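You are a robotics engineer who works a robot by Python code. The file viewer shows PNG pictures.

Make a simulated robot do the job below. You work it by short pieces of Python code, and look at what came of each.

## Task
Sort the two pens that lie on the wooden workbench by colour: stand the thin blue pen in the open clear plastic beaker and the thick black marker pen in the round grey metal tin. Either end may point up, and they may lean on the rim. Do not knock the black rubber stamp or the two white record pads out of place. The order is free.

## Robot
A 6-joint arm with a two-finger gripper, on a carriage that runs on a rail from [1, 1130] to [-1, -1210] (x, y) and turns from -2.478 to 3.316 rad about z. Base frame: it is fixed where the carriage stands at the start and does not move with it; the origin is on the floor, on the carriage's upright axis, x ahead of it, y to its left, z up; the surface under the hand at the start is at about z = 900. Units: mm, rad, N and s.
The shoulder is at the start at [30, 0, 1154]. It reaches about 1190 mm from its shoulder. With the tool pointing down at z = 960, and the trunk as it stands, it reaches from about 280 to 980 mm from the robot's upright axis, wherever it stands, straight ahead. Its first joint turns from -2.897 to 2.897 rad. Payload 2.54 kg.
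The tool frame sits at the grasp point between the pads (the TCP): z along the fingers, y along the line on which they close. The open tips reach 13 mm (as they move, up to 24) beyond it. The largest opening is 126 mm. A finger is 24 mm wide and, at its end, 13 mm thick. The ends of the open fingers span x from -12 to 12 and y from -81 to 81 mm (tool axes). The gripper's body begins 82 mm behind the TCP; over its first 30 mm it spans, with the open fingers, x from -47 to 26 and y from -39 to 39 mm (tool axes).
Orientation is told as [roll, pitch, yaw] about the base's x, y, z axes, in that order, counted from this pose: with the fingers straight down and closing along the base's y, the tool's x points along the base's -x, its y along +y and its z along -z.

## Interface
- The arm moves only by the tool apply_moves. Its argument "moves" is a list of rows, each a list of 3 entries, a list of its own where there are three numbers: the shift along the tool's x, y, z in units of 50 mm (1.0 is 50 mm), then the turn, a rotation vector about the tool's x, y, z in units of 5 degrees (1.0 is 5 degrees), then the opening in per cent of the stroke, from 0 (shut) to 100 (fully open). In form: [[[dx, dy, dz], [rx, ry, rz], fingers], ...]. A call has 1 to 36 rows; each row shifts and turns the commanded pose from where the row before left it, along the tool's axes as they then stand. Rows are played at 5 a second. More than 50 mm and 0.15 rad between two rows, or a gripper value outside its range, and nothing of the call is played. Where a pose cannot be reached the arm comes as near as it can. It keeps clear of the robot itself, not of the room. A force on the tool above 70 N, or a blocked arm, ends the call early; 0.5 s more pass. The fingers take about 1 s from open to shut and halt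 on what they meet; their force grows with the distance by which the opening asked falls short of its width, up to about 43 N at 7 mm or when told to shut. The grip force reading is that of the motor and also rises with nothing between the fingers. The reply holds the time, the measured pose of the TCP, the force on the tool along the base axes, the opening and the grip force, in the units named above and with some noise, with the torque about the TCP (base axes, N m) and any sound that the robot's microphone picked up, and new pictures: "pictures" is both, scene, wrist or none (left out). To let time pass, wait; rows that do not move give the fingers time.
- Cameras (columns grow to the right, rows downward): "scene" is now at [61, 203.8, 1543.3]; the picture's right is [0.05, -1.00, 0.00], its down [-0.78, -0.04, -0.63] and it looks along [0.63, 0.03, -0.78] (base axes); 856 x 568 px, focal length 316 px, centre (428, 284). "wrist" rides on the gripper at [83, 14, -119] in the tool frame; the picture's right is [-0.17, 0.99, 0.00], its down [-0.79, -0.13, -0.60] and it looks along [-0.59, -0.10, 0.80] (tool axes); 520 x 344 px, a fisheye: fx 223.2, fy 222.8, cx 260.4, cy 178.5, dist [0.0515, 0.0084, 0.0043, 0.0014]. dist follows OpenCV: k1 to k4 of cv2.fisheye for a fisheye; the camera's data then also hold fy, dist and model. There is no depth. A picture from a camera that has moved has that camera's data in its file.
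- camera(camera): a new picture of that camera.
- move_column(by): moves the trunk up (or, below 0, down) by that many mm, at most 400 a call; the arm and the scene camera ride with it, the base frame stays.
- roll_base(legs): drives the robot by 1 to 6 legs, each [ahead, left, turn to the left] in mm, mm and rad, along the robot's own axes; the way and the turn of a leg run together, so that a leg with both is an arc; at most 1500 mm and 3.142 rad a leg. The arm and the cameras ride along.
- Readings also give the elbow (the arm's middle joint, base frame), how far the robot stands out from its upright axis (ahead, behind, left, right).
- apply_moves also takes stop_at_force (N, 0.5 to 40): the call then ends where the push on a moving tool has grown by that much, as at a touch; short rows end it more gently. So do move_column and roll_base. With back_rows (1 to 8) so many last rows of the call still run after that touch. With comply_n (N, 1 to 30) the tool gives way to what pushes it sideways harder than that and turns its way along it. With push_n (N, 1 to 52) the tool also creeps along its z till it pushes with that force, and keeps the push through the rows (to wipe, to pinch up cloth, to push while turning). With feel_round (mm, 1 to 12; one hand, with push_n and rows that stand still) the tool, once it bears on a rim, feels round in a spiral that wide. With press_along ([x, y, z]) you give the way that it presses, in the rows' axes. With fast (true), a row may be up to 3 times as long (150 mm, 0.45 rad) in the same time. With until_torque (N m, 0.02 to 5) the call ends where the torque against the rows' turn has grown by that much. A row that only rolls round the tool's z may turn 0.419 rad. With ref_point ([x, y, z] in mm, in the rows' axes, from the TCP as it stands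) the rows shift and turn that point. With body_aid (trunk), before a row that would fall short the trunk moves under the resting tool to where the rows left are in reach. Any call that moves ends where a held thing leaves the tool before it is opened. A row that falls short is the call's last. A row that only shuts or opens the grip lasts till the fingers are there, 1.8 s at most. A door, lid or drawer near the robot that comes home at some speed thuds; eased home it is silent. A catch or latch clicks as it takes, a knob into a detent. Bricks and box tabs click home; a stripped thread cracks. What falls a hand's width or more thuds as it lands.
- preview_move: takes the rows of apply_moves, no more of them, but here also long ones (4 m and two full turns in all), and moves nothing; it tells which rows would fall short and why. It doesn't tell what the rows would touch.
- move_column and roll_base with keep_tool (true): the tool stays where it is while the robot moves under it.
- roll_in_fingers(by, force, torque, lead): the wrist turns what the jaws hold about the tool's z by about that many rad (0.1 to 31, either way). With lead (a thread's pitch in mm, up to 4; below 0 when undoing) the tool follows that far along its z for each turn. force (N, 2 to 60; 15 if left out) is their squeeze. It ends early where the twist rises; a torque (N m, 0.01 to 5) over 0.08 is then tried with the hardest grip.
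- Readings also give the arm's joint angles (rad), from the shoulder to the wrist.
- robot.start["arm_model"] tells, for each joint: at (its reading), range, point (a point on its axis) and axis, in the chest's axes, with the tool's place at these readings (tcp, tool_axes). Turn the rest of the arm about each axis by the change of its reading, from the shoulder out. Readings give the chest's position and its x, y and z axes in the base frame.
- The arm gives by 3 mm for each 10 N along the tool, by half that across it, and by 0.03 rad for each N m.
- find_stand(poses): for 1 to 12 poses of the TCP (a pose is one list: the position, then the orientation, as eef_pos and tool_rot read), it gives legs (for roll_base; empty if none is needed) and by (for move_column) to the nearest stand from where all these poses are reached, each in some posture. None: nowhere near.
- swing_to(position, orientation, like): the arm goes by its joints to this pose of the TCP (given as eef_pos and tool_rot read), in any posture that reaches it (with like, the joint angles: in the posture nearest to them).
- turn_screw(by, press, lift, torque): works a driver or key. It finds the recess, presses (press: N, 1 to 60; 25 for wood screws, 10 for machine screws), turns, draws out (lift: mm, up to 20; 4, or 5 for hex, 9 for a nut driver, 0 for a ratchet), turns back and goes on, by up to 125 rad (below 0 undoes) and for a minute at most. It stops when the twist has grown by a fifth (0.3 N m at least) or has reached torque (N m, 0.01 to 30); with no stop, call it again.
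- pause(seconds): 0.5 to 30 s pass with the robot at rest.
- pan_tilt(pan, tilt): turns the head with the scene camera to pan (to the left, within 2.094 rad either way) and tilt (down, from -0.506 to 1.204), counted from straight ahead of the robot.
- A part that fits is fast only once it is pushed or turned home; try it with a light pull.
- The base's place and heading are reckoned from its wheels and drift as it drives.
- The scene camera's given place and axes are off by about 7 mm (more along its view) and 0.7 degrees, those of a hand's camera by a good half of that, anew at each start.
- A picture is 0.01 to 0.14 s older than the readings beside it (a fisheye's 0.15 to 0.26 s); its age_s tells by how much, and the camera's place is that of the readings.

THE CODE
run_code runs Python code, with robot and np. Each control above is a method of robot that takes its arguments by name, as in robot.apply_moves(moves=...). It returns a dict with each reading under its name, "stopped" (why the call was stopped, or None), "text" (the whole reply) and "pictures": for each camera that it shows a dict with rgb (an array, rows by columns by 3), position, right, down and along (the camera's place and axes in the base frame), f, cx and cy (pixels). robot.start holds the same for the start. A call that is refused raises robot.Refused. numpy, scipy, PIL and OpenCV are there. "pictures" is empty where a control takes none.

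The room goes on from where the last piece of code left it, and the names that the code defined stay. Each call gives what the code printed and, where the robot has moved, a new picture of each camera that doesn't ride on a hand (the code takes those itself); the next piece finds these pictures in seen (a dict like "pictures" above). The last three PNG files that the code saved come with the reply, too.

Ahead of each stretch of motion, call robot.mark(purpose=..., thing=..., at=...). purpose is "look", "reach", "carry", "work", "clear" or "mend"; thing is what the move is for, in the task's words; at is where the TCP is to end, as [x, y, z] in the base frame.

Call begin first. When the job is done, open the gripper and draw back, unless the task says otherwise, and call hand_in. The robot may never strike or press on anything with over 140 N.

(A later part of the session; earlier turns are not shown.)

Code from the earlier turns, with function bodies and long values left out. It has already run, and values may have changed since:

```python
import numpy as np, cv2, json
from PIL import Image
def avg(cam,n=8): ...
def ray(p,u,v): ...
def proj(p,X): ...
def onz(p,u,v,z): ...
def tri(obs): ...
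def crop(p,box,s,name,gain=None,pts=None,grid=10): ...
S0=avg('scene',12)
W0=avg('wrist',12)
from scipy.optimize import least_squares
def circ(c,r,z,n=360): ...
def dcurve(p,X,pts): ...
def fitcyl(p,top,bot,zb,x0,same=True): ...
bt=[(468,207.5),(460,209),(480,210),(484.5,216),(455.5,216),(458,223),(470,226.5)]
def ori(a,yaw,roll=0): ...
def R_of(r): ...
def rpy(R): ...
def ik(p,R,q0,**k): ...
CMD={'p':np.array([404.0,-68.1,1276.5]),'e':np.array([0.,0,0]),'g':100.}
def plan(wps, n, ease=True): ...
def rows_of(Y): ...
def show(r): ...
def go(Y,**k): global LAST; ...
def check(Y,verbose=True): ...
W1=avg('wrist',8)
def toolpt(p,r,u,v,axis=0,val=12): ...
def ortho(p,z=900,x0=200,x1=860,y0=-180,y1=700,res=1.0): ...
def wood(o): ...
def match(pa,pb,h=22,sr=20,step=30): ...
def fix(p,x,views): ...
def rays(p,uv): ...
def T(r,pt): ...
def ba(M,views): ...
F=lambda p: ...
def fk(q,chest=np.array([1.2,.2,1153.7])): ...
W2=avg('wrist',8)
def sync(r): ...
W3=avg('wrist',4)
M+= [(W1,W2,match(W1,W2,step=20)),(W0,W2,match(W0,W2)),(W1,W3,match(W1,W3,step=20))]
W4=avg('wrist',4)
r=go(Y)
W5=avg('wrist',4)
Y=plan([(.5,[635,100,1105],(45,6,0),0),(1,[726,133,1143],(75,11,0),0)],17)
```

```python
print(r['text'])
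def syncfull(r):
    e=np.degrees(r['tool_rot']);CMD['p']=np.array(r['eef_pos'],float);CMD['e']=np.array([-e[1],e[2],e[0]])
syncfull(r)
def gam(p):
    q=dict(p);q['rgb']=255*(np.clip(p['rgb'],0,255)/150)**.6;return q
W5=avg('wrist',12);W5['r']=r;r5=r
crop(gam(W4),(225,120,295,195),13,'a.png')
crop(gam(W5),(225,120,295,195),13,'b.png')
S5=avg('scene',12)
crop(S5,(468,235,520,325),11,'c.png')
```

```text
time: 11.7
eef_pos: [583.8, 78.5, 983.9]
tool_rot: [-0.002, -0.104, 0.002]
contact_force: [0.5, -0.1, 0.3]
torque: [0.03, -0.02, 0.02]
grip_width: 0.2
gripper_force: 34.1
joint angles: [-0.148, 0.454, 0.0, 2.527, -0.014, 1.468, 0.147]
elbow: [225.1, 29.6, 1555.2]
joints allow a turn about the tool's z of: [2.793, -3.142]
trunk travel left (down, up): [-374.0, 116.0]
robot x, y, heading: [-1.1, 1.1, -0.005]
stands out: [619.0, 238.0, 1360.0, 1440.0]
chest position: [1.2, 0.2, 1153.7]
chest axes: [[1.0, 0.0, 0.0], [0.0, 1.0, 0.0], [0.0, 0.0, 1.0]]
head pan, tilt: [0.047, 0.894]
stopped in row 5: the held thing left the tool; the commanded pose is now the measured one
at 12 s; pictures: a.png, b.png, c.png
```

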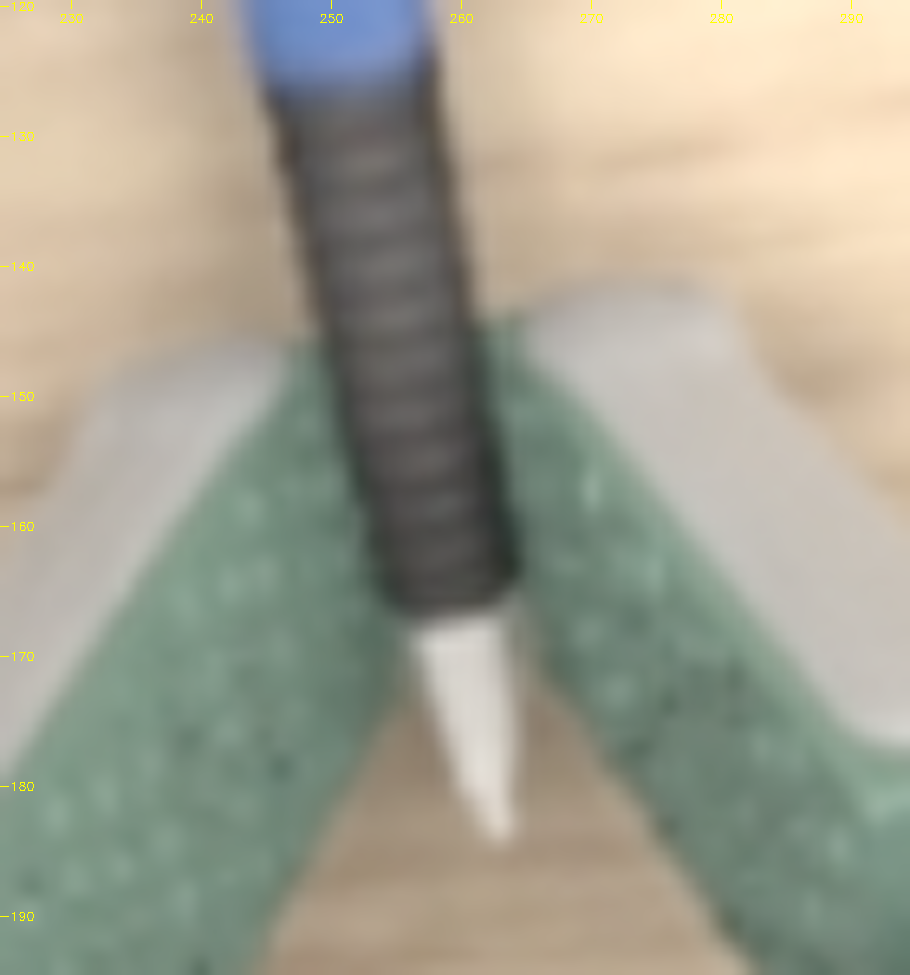

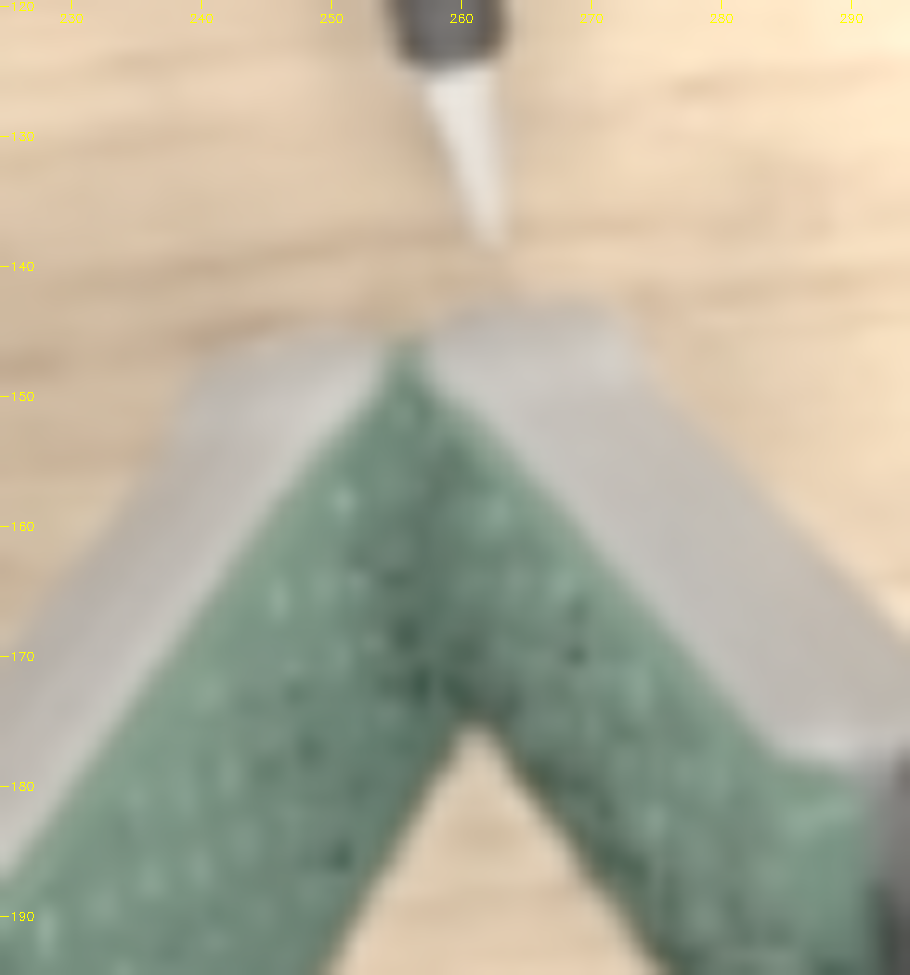

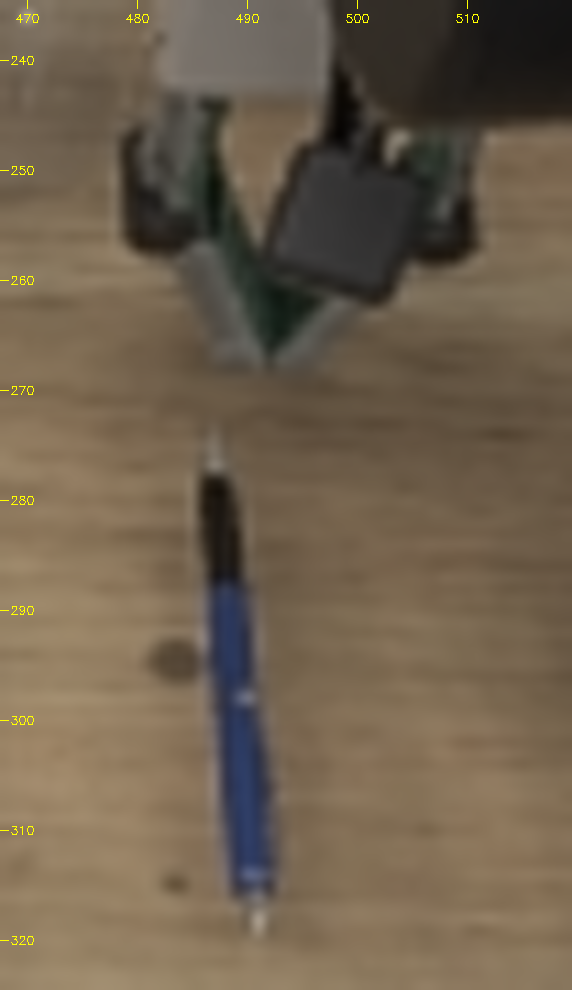

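```python
M+= [(W1,W5,match(W1,W5,step=25)),(W3,W5,match(W3,W5,step=25))]
VIEWS=[W0,W1,W2,W3,W5];XC=ba(M,VIEWS);ZC=900+XC[12]
def pen_axis(p,v0,v1,u0=205,u1=285,step=6):
    out=[]
    for v in range(v0,v1,step):
        row=p['rgb'][v,u0:u1];sc=row[:,0]
        i=np.argmin(cv2.GaussianBlur(sc[None],(0,0),2)[0]);lo=sc[max(i-2,0):i+3].mean();
        res=[]
        for sgn in(-1,1):
            hi=np.median(sc[[min(max(i+sgn*k,0),len(sc)-1) for k in range(13,17)]]);th=(lo+hi)/2;j=i
            while 0<j<len(sc)-1 and sc[j]<th: j+=sgn
            res.append(u0+j-sgn*(sc[j]-th)/(sc[j]-sc[j-sgn]+1e-9))
        a=onz(F(p),res[0],v,ZC+5);b=onz(F(p),res[1],v,ZC+5);out.append(np.r_[(a+b)[:2]/2,abs(a[1]-b[1])])
    return np.array(out)
print(pen_axis(W3,70,165).T);print(pen_axis(W5,4,124).T)
for nm,uv in dict(ring=(246.3,56.5),blk0=(253.3,91.5),blk1=(259,123.5),tip=(262.3,138.5),clipend=(238,50)).items(): print(nm,onz(F(W5),*uv,ZC+5))
crop(W5,(205,0,295,150),6,'a.png')
```

```text
[-3.63 -1.16 -1.19  0.2   0.6   0.6   0.9   1.35  1.8  -0.27 -0.06 -0.37
 -3.53  0.68  0.41 -0.03 -0.5   0.17 -0.02 -0.03 -0.01 -1.17 -0.97  1.44
 -0.04 -0.1  -0.08  0.71 -0.05 -0.16 -0.03  0.03  0.03  0.33  0.97 -1.18
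  0.02  0.14  0.04  0.01  0.73  0.14  0.09 -0.03  0.08] 
sd [1.18 1.6  1.2  0.07 0.07 0.17 0.73 0.65 0.92 0.09 0.09 0.18 1.17 1.26
 0.36] rms 0.9840151171491072
[[514.  517.4 521.9 525.7 529.7 533.7 537.7 542.  546.2 550.6 555.1 559.6
  564.4 569.2 574.3 579.4]
 [ 78.7  76.8  79.8  79.3  79.2  79.   78.8  78.9  78.9  78.8  78.7  78.5
   78.5  78.3  78.3  78.2]
 [ 11.7   6.1  10.3  10.2  10.2   9.9   9.8  10.1   9.9  10.2   9.6   9.9
    9.4   9.2   8.9   8.7]]
[[480.5 485.2 490.  494.8 499.7 504.6 509.6 514.7 519.7 524.2 530.  535.4
  540.8 546.4 552.1 557.8 563.8 569.8 576.1 582.4]
 [ 79.5  79.4  79.5  79.4  79.5  79.6  80.1  80.2  80.   76.7  79.7  80.1
   80.1  80.4  80.6  80.4  80.7  80.7  80.9  80.9]
 [ 10.7  10.7  10.9  11.1  10.9  10.9  10.1  10.2  10.8   4.6  10.6  10.5
   10.2  10.1  10.4  10.3  10.   10.2   9.6   9.3]]
ring [523.7  80.4 901.5]
blk0 [555.5  80.7 901.5]
blk1 [588.4  80.5 901.5]
tip [605.8  81.  901.5]
clipend [517.   74.9 901.5]
at 12 s; pictures: a.png
```

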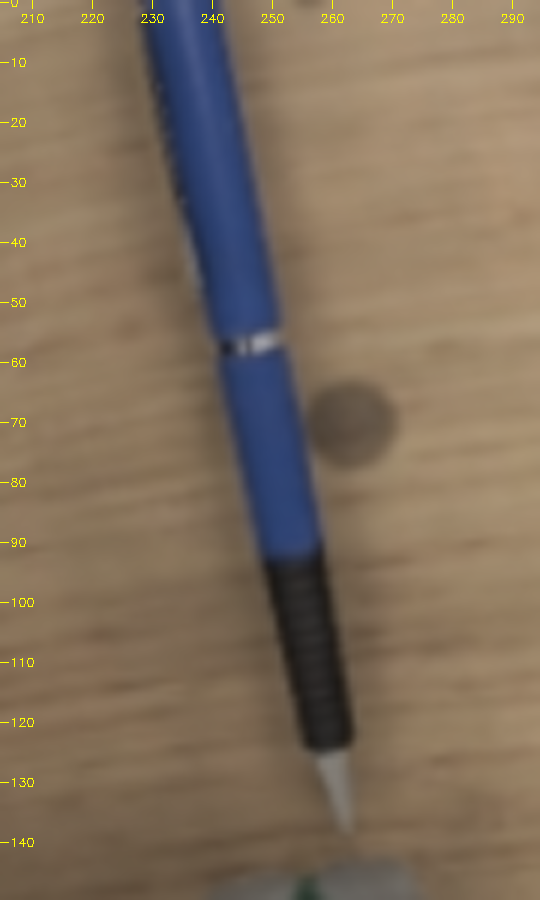

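```python
robot.mark(purpose='mend',thing='thin blue pen',at=[537,79.4,923])
Y=plan([(.6,[542,79.4,950],(.7,.7,0),17),(1,[537,79.5,927],(0,.7,0),17)],8)
r=go(Y)
W6=avg('wrist',4);W6['r']=r
crop(W6,(200,90,320,220),7,'a.png')
```

```text
{'stopped': None, 'time': 13.6, 'eef_pos': [534.9, 79.5, 927.8], 'tool_rot': [0.001, 0.0, 0.01], 'contact_force': [0.3, -0.5, 0.2], 'torque': [-0.01, -0.03, 0.0], 'grip_width': 18.8, 'gripper_force': 0.1, 'joint angles': [-0.155, 0.55, 0.0, 2.697, 0.002, 1.571, 0.147], 'chest position': [1.2, 0.2, 1153.7]}
cmd {'p': array([537. ,  79.5, 927. ]), 'e': array([0. , 0.7, 0. ]), 'g': np.float64(17.0)}
at 14 s; pictures: scene, a.png
```

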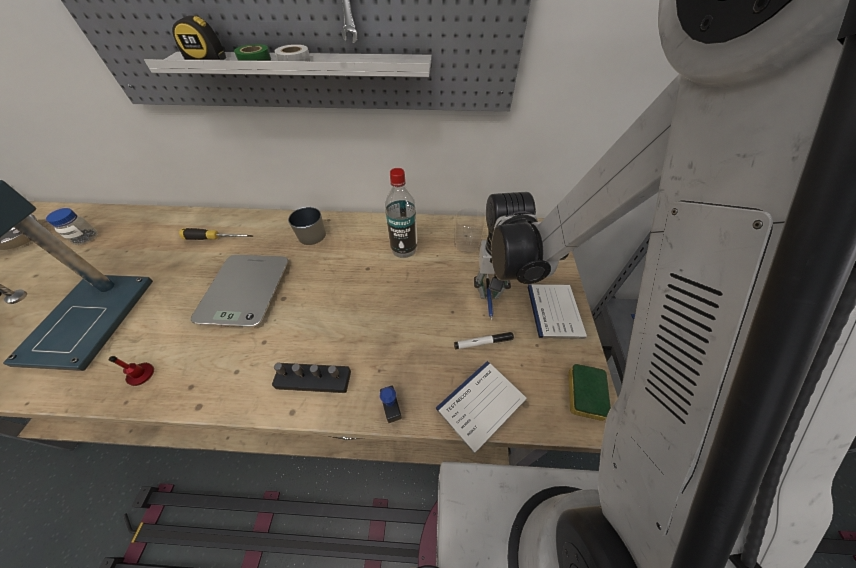

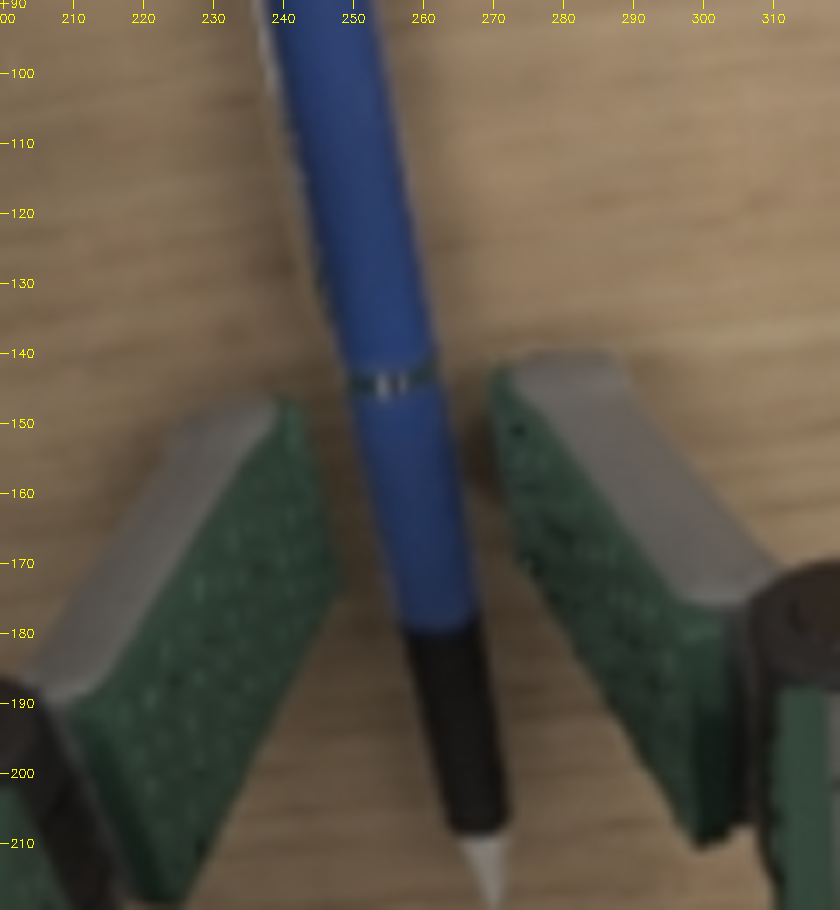

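```python
Y=np.array([[537,79.5,z,0,.7,0,g] for z,g in ((924.5,17),(922.5,17),(921,17),(920.3,17),(920.3,5.5),(920.3,5.5),(920.3,5.5))])
r=go(Y);print(r['mean force'] if 'mean force' in r else None)
W7=avg('wrist',4);W7['r']=r
crop(W7,(200,90,320,220),7,'a.png')
```

```text
{'stopped': None, 'time': 15.5, 'eef_pos': [535.3, 79.5, 922.9], 'tool_rot': [-0.001, 0.0, 0.009], 'contact_force': [0.2, 1.6, 6.5], 'torque': [0.04, 0.01, 0.0], 'grip_width': 8.8, 'gripper_force': 21.9, 'joint angles': [-0.155, 0.56, 0.0, 2.707, 0.0, 1.571, 0.147], 'chest position': [1.0, 0.2, 1153.7]}
cmd {'p': array([537. ,  79.5, 920.3]), 'e': array([0. , 0.7, 0. ]), 'g': np.float64(5.5)}
[0.01, 0.1, 6.28]
at 16 s; pictures: scene, a.png
```

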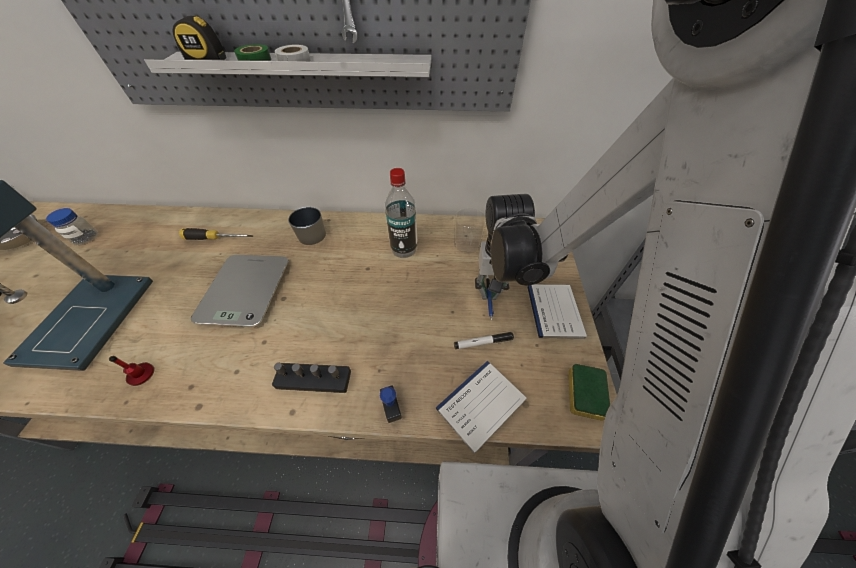

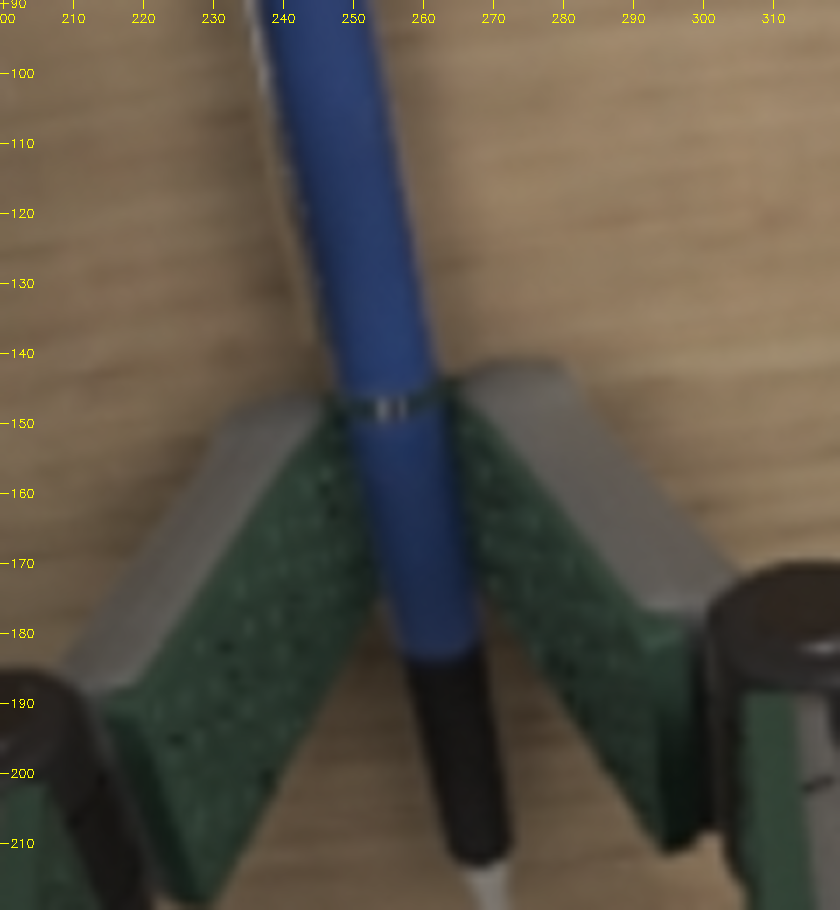

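```python
robot.mark(purpose='carry',thing='thin blue pen',at=[728,134,1010])
Y=plan([(1,[537,79.5,950],(0,.7,0),5.5)],5)
r=go(Y)
W8=avg('wrist',4);W8['r']=r
crop(W8,(200,90,320,220),7,'a.png')
```

```text
{'stopped': None, 'time': 16.9, 'eef_pos': [534.4, 80.1, 950.1], 'tool_rot': [-0.001, 0.0, 0.009], 'contact_force': [-0.7, 0.0, -0.2], 'torque': [0.0, -0.01, -0.03], 'grip_width': 8.8, 'gripper_force': 22.5, 'joint angles': [-0.155, 0.496, 0.0, 2.639, 0.0, 1.571, 0.147], 'chest position': [1.1, 0.2, 1153.7]}
cmd {'p': array([537. ,  79.5, 950. ]), 'e': array([0. , 0.7, 0. ]), 'g': np.float64(5.5)}
at 17 s; pictures: scene, a.png
```

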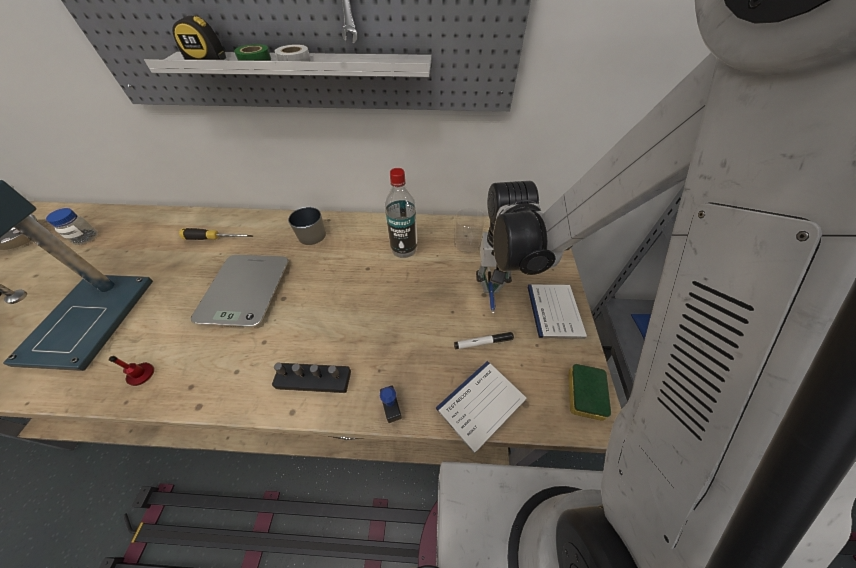

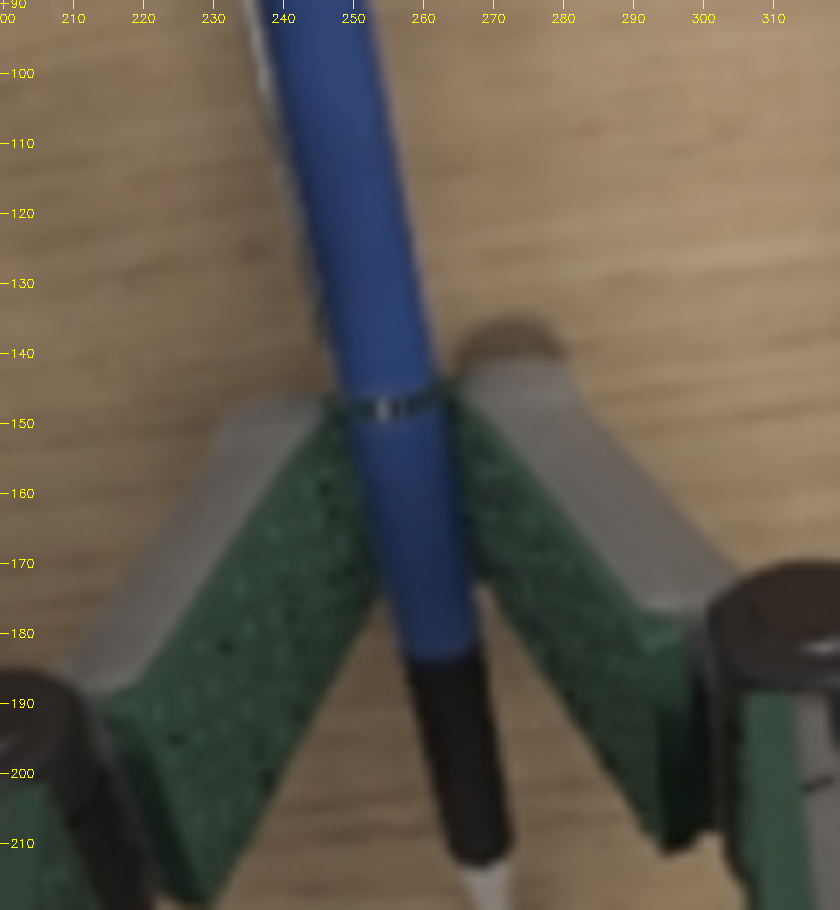

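```python
Y=plan([(.5,[612,101,1065],(36,6,0),5.5),(1,[722,132,1098],(69,11,0),5.5)],16)
check(Y,False)
r=go(Y)
if r['stopped']: syncfull(r)
W9=avg('wrist',10);W9['r']=r;S9=avg('scene',10)
Image.fromarray(W9['rgb'].astype(np.uint8)).resize((1300,860),Image.LANCZOS).save('w.png')
crop(S9,(430,150,530,270),8,'a.png',gain=2)
```

```text
max step 26.361212367819608 7.608800087190627
every row is in reach
{'stopped': None, 'time': 20.6, 'eef_pos': [719.9, 131.0, 1097.2], 'tool_rot': [0.017, -1.207, 0.176], 'contact_force': [-0.7, -0.2, -1.0], 'torque': [0.03, 0.0, 0.02], 'grip_width': 8.8, 'gripper_force': 21.8, 'joint angles': [-0.185, 0.468, 0.0, 2.688, 0.026, 0.365, -0.023], 'chest position': [1.3, 0.2, 1153.7]}
cmd {'p': array([ 722.,  132., 1098.]), 'e': array([69., 11.,  0.]), 'g': np.float64(5.5)}
at 21 s; pictures: scene, w.png, a.png
```

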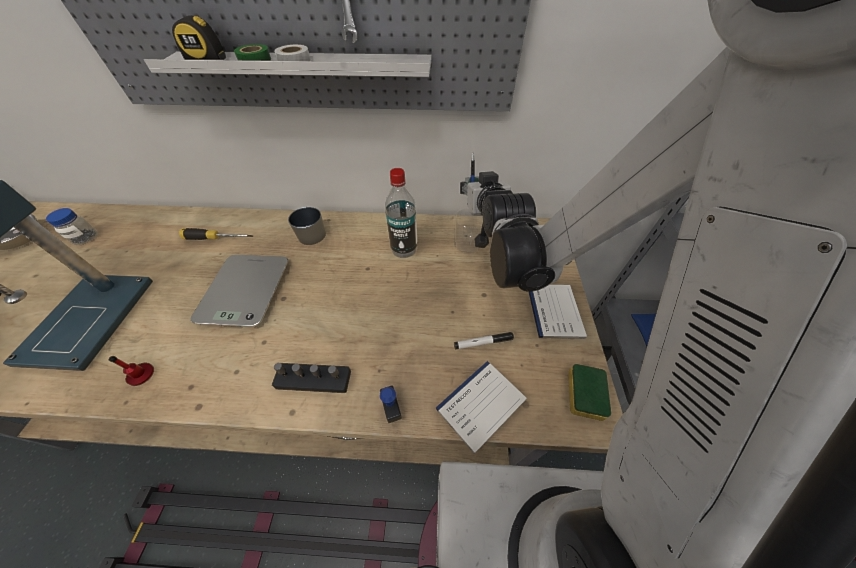

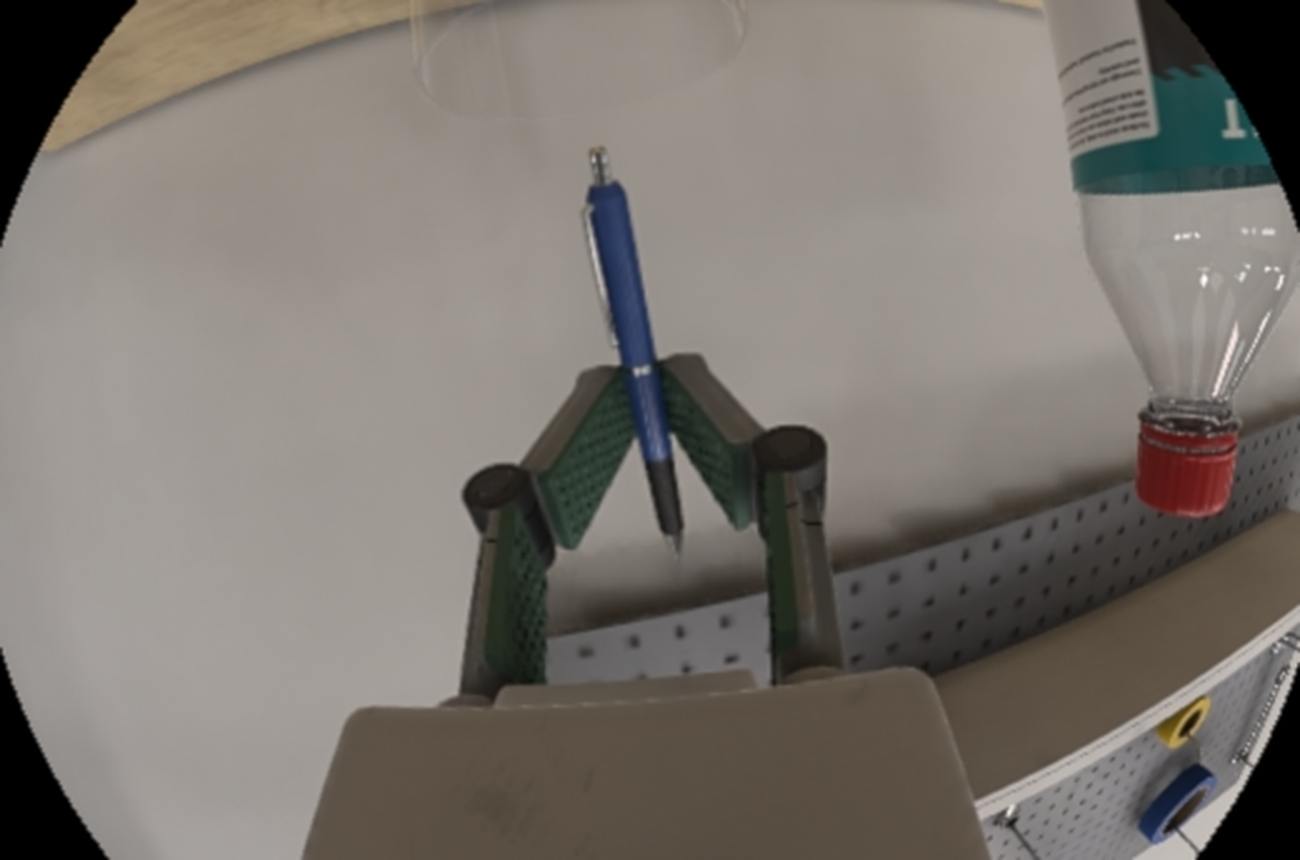

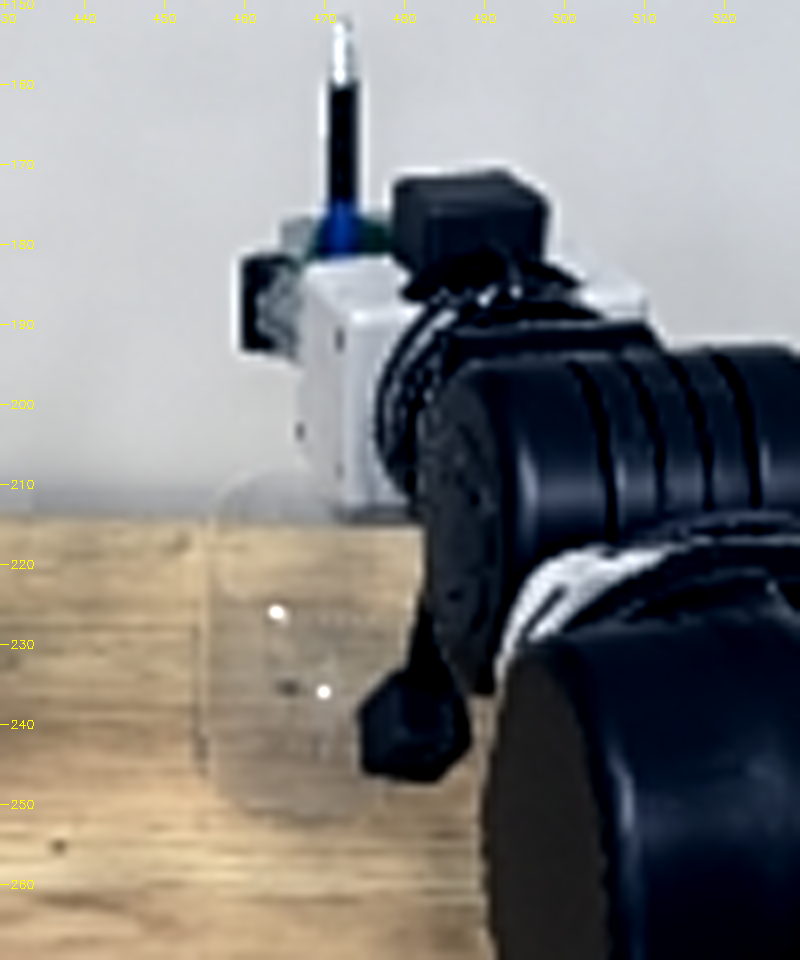

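```python
crop(W9,(150,0,315,75),8,'a.png',gain=7)
crop(W9,(150,0,315,75),8,'b.png',gain=4,pts=np.r_[proj(F(W9),circ([722,132],39.7,994,40)),proj(F(W9),T(r,[71.5,0,17.4]))])
crop(W3,(280,215,390,285),10,'c.png',gain=3,pts=proj(F(W3),circ([722,132],37.2,ZC,40)))
```

```text
at 21 s; pictures: a.png, b.png, c.png
```

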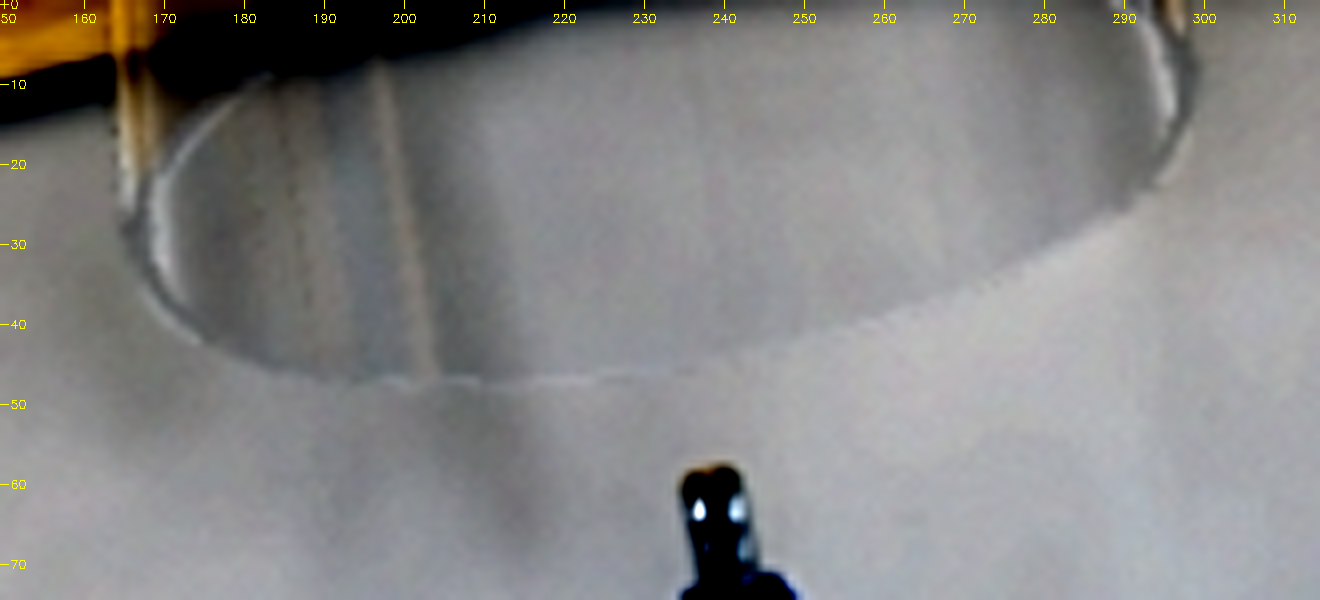

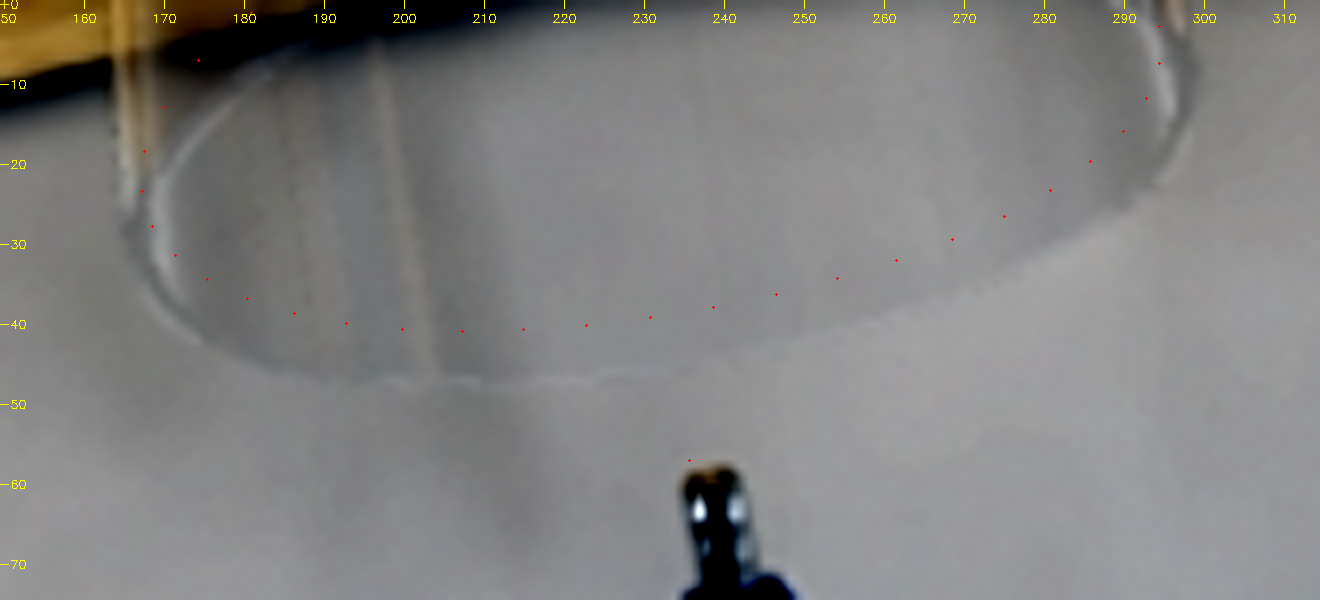

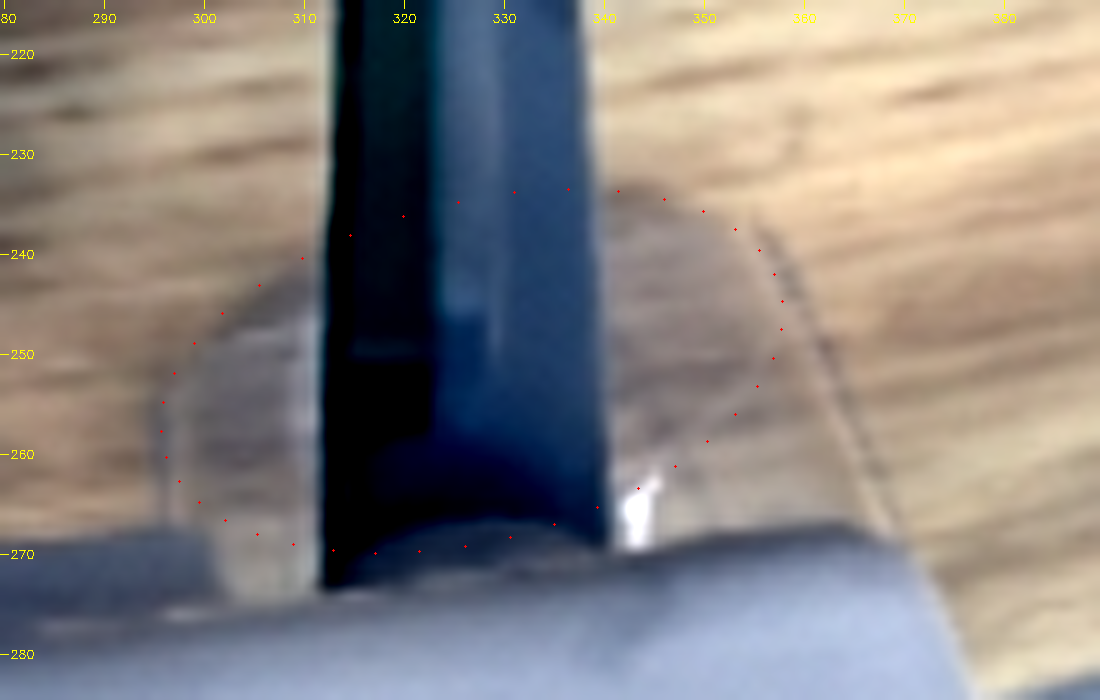

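```python
rim=[(165,28),(170,40),(185,46),(210,47.5),(240,44.5),(270,36),(290,25.5),(298.7,9)]
fr=least_squares(lambda x:dcurve(F(W9),circ(x[:2],x[2],x[3]),np.array(rim,float))+dcurve(F(S0),circ(x[:2],x[2],x[3]),np.array(bt,float)),[722,132,40,998],diff_step=1e-4);print(fr.x,np.abs(fr.fun).max())
assert abs(fr.x[0]-720)<7 and abs(fr.x[3]-999)<4
robot.mark(purpose='carry',thing='thin blue pen',at=[720,131,1013])
r=robot.move_column(by=-84);LAST=r;show(r);CMD['p'][2]-=84
W10=avg('wrist',8);W10['r']=r
Image.fromarray(W10['rgb'].astype(np.uint8)).resize((1300,860),Image.LANCZOS).save('w.png')
crop(W10,(160,100,360,240),6,'a.png',gain=2.5,grid=20)
```

```text
[ 711.4  131.1   38.5 1003.6] 1.520954565989603
Traceback (most recent call last):
  File "code24", line 4, in <module>
    assert abs(fr.x[0]-720)<7 and abs(fr.x[3]-999)<4
           ^^^^^^^^^^^^^^^^^^^^^^^^^^^^^^^^^^^^^^^^^
AssertionError
at 21 s; pictures: none, as the robot has not moved
```

```python
robot.mark(purpose='carry',thing='thin blue pen',at=[720,131,1017])
r=robot.move_column(by=-80);LAST=r;show(r);CMD['p'][2]-=80
W10=avg('wrist',8);W10['r']=r
Image.fromarray(W10['rgb'].astype(np.uint8)).resize((1300,860),Image.LANCZOS).save('w.png')
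crop(W10,(160,100,360,240),6,'a.png',gain=2.5,grid=20,pts=proj(F(W10),circ([718,132],40,1000,30)))
```

```text
{'stopped': None, 'time': 22.1, 'eef_pos': [721.0, 131.0, 1019.5], 'tool_rot': [0.017, -1.207, 0.176], 'contact_force': [-0.7, -0.7, 0.3], 'torque': [0.0, 0.06, 0.0], 'grip_width': 8.8, 'gripper_force': 21.6, 'joint angles': [-0.185, 0.464, 0.0, 2.684, 0.03, 0.367, -0.024], 'chest position': [0.5, 0.1, 1073.2]}
at 22 s; pictures: scene, w.png, a.png
```

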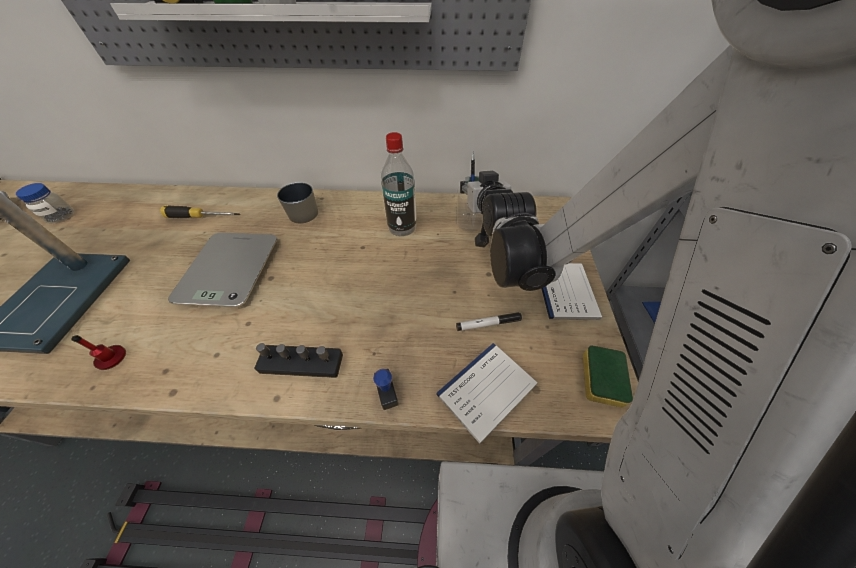

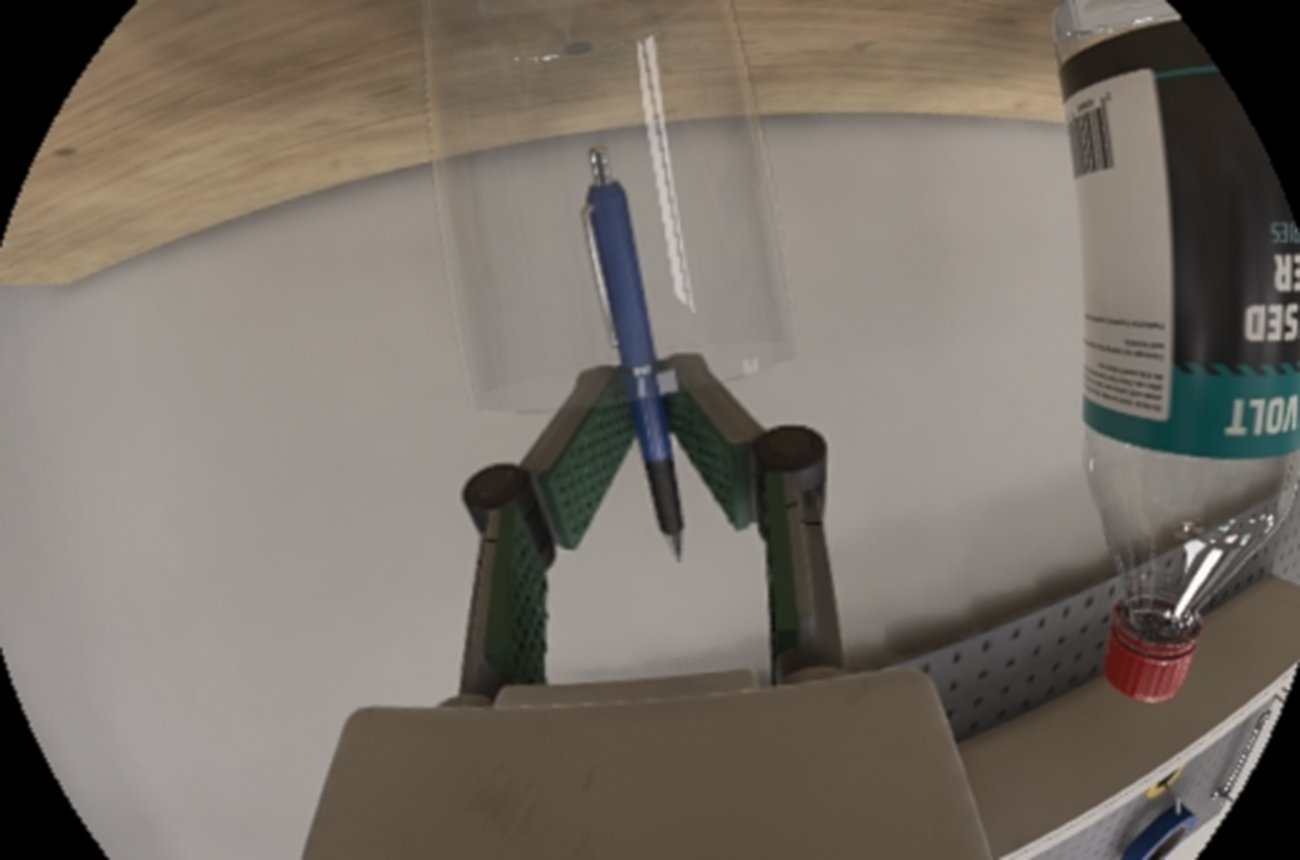

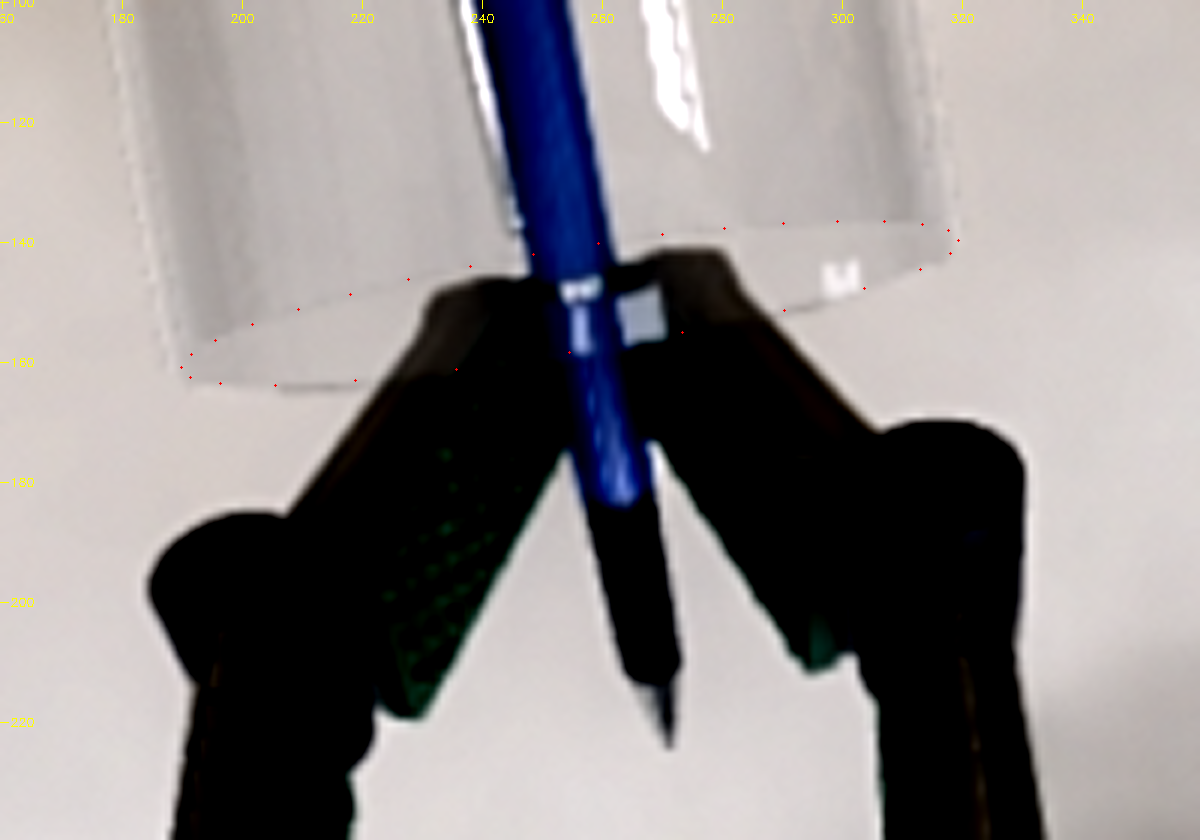

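```python
p=CMD['p']+[-3,-.5,-7]
Y=plan([(1,p,(69,11,0),5.5)],3)
r=go(Y)
robot.mark(purpose='clear',thing='thin blue pen',at=p.tolist())
r=go(np.array([np.r_[p,69,11,0,g] for g in (18,18)]))
print(r['text'])
W11=avg('wrist',4);W11['r']=r
Image.fromarray(W11['rgb'].astype(np.uint8)).resize((1300,860),Image.LANCZOS).save('w.png')
```

```text
{'stopped': None, 'time': 23.0, 'eef_pos': [717.9, 131.2, 1011.5], 'tool_rot': [0.017, -1.207, 0.176], 'contact_force': [0.0, 0.0, -1.1], 'torque': [-0.01, 0.0, -0.01], 'grip_width': 8.8, 'gripper_force': 22.0, 'joint angles': [-0.185, 0.482, 0.0, 2.71, 0.028, 0.365, -0.023], 'chest position': [0.6, 0.1, 1073.4]}
cmd {'p': array([ 719. ,  131.5, 1011. ]), 'e': array([69., 11.,  0.]), 'g': np.float64(5.5)}
{'stopped': None, 'time': 23.8, 'eef_pos': [717.8, 131.1, 1011.6], 'tool_rot': [0.017, -1.207, 0.176], 'contact_force': [0.3, -0.2, -0.2], 'torque': [0.01, 0.03, -0.02], 'grip_width': 21.8, 'gripper_force': 0.0, 'joint angles': [-0.185, 0.482, 0.0, 2.709, 0.028, 0.365, -0.023], 'chest position': [0.5, 0.1, 1073.4]}
cmd {'p': array([ 719. ,  131.5, 1011. ]), 'e': array([69., 11.,  0.]), 'g': np.float64(18.0)}
time: 23.8
eef_pos: [717.8, 131.1, 1011.6]
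tool_rot: [0.017, -1.207, 0.176]
contact_force: [0.3, -0.2, -0.2]
mean force: [0.18, -0.07, 0.13]
torque: [0.01, 0.03, -0.02]
grip_width: 21.8
gripper_force: 0.0
joint angles: [-0.185, 0.482, 0.0, 2.709, 0.028, 0.365, -0.023]
elbow: [234.2, 39.3, 1470.7]
joints allow a turn about the tool's z of: [2.967, -2.967]
trunk travel left (down, up): [-294.0, 196.0]
robot x, y, heading: [-1.1, 1.1, -0.005]
stands out: [749.0, 238.0, 1360.0, 1440.0]
chest position: [0.5, 0.1, 1073.4]
chest axes: [[1.0, 0.0, 0.0], [0.0, 1.0, 0.0], [0.0, 0.0, 1.0]]
head pan, tilt: [0.047, 0.894]
at 24 s; pictures: scene, w.png
```

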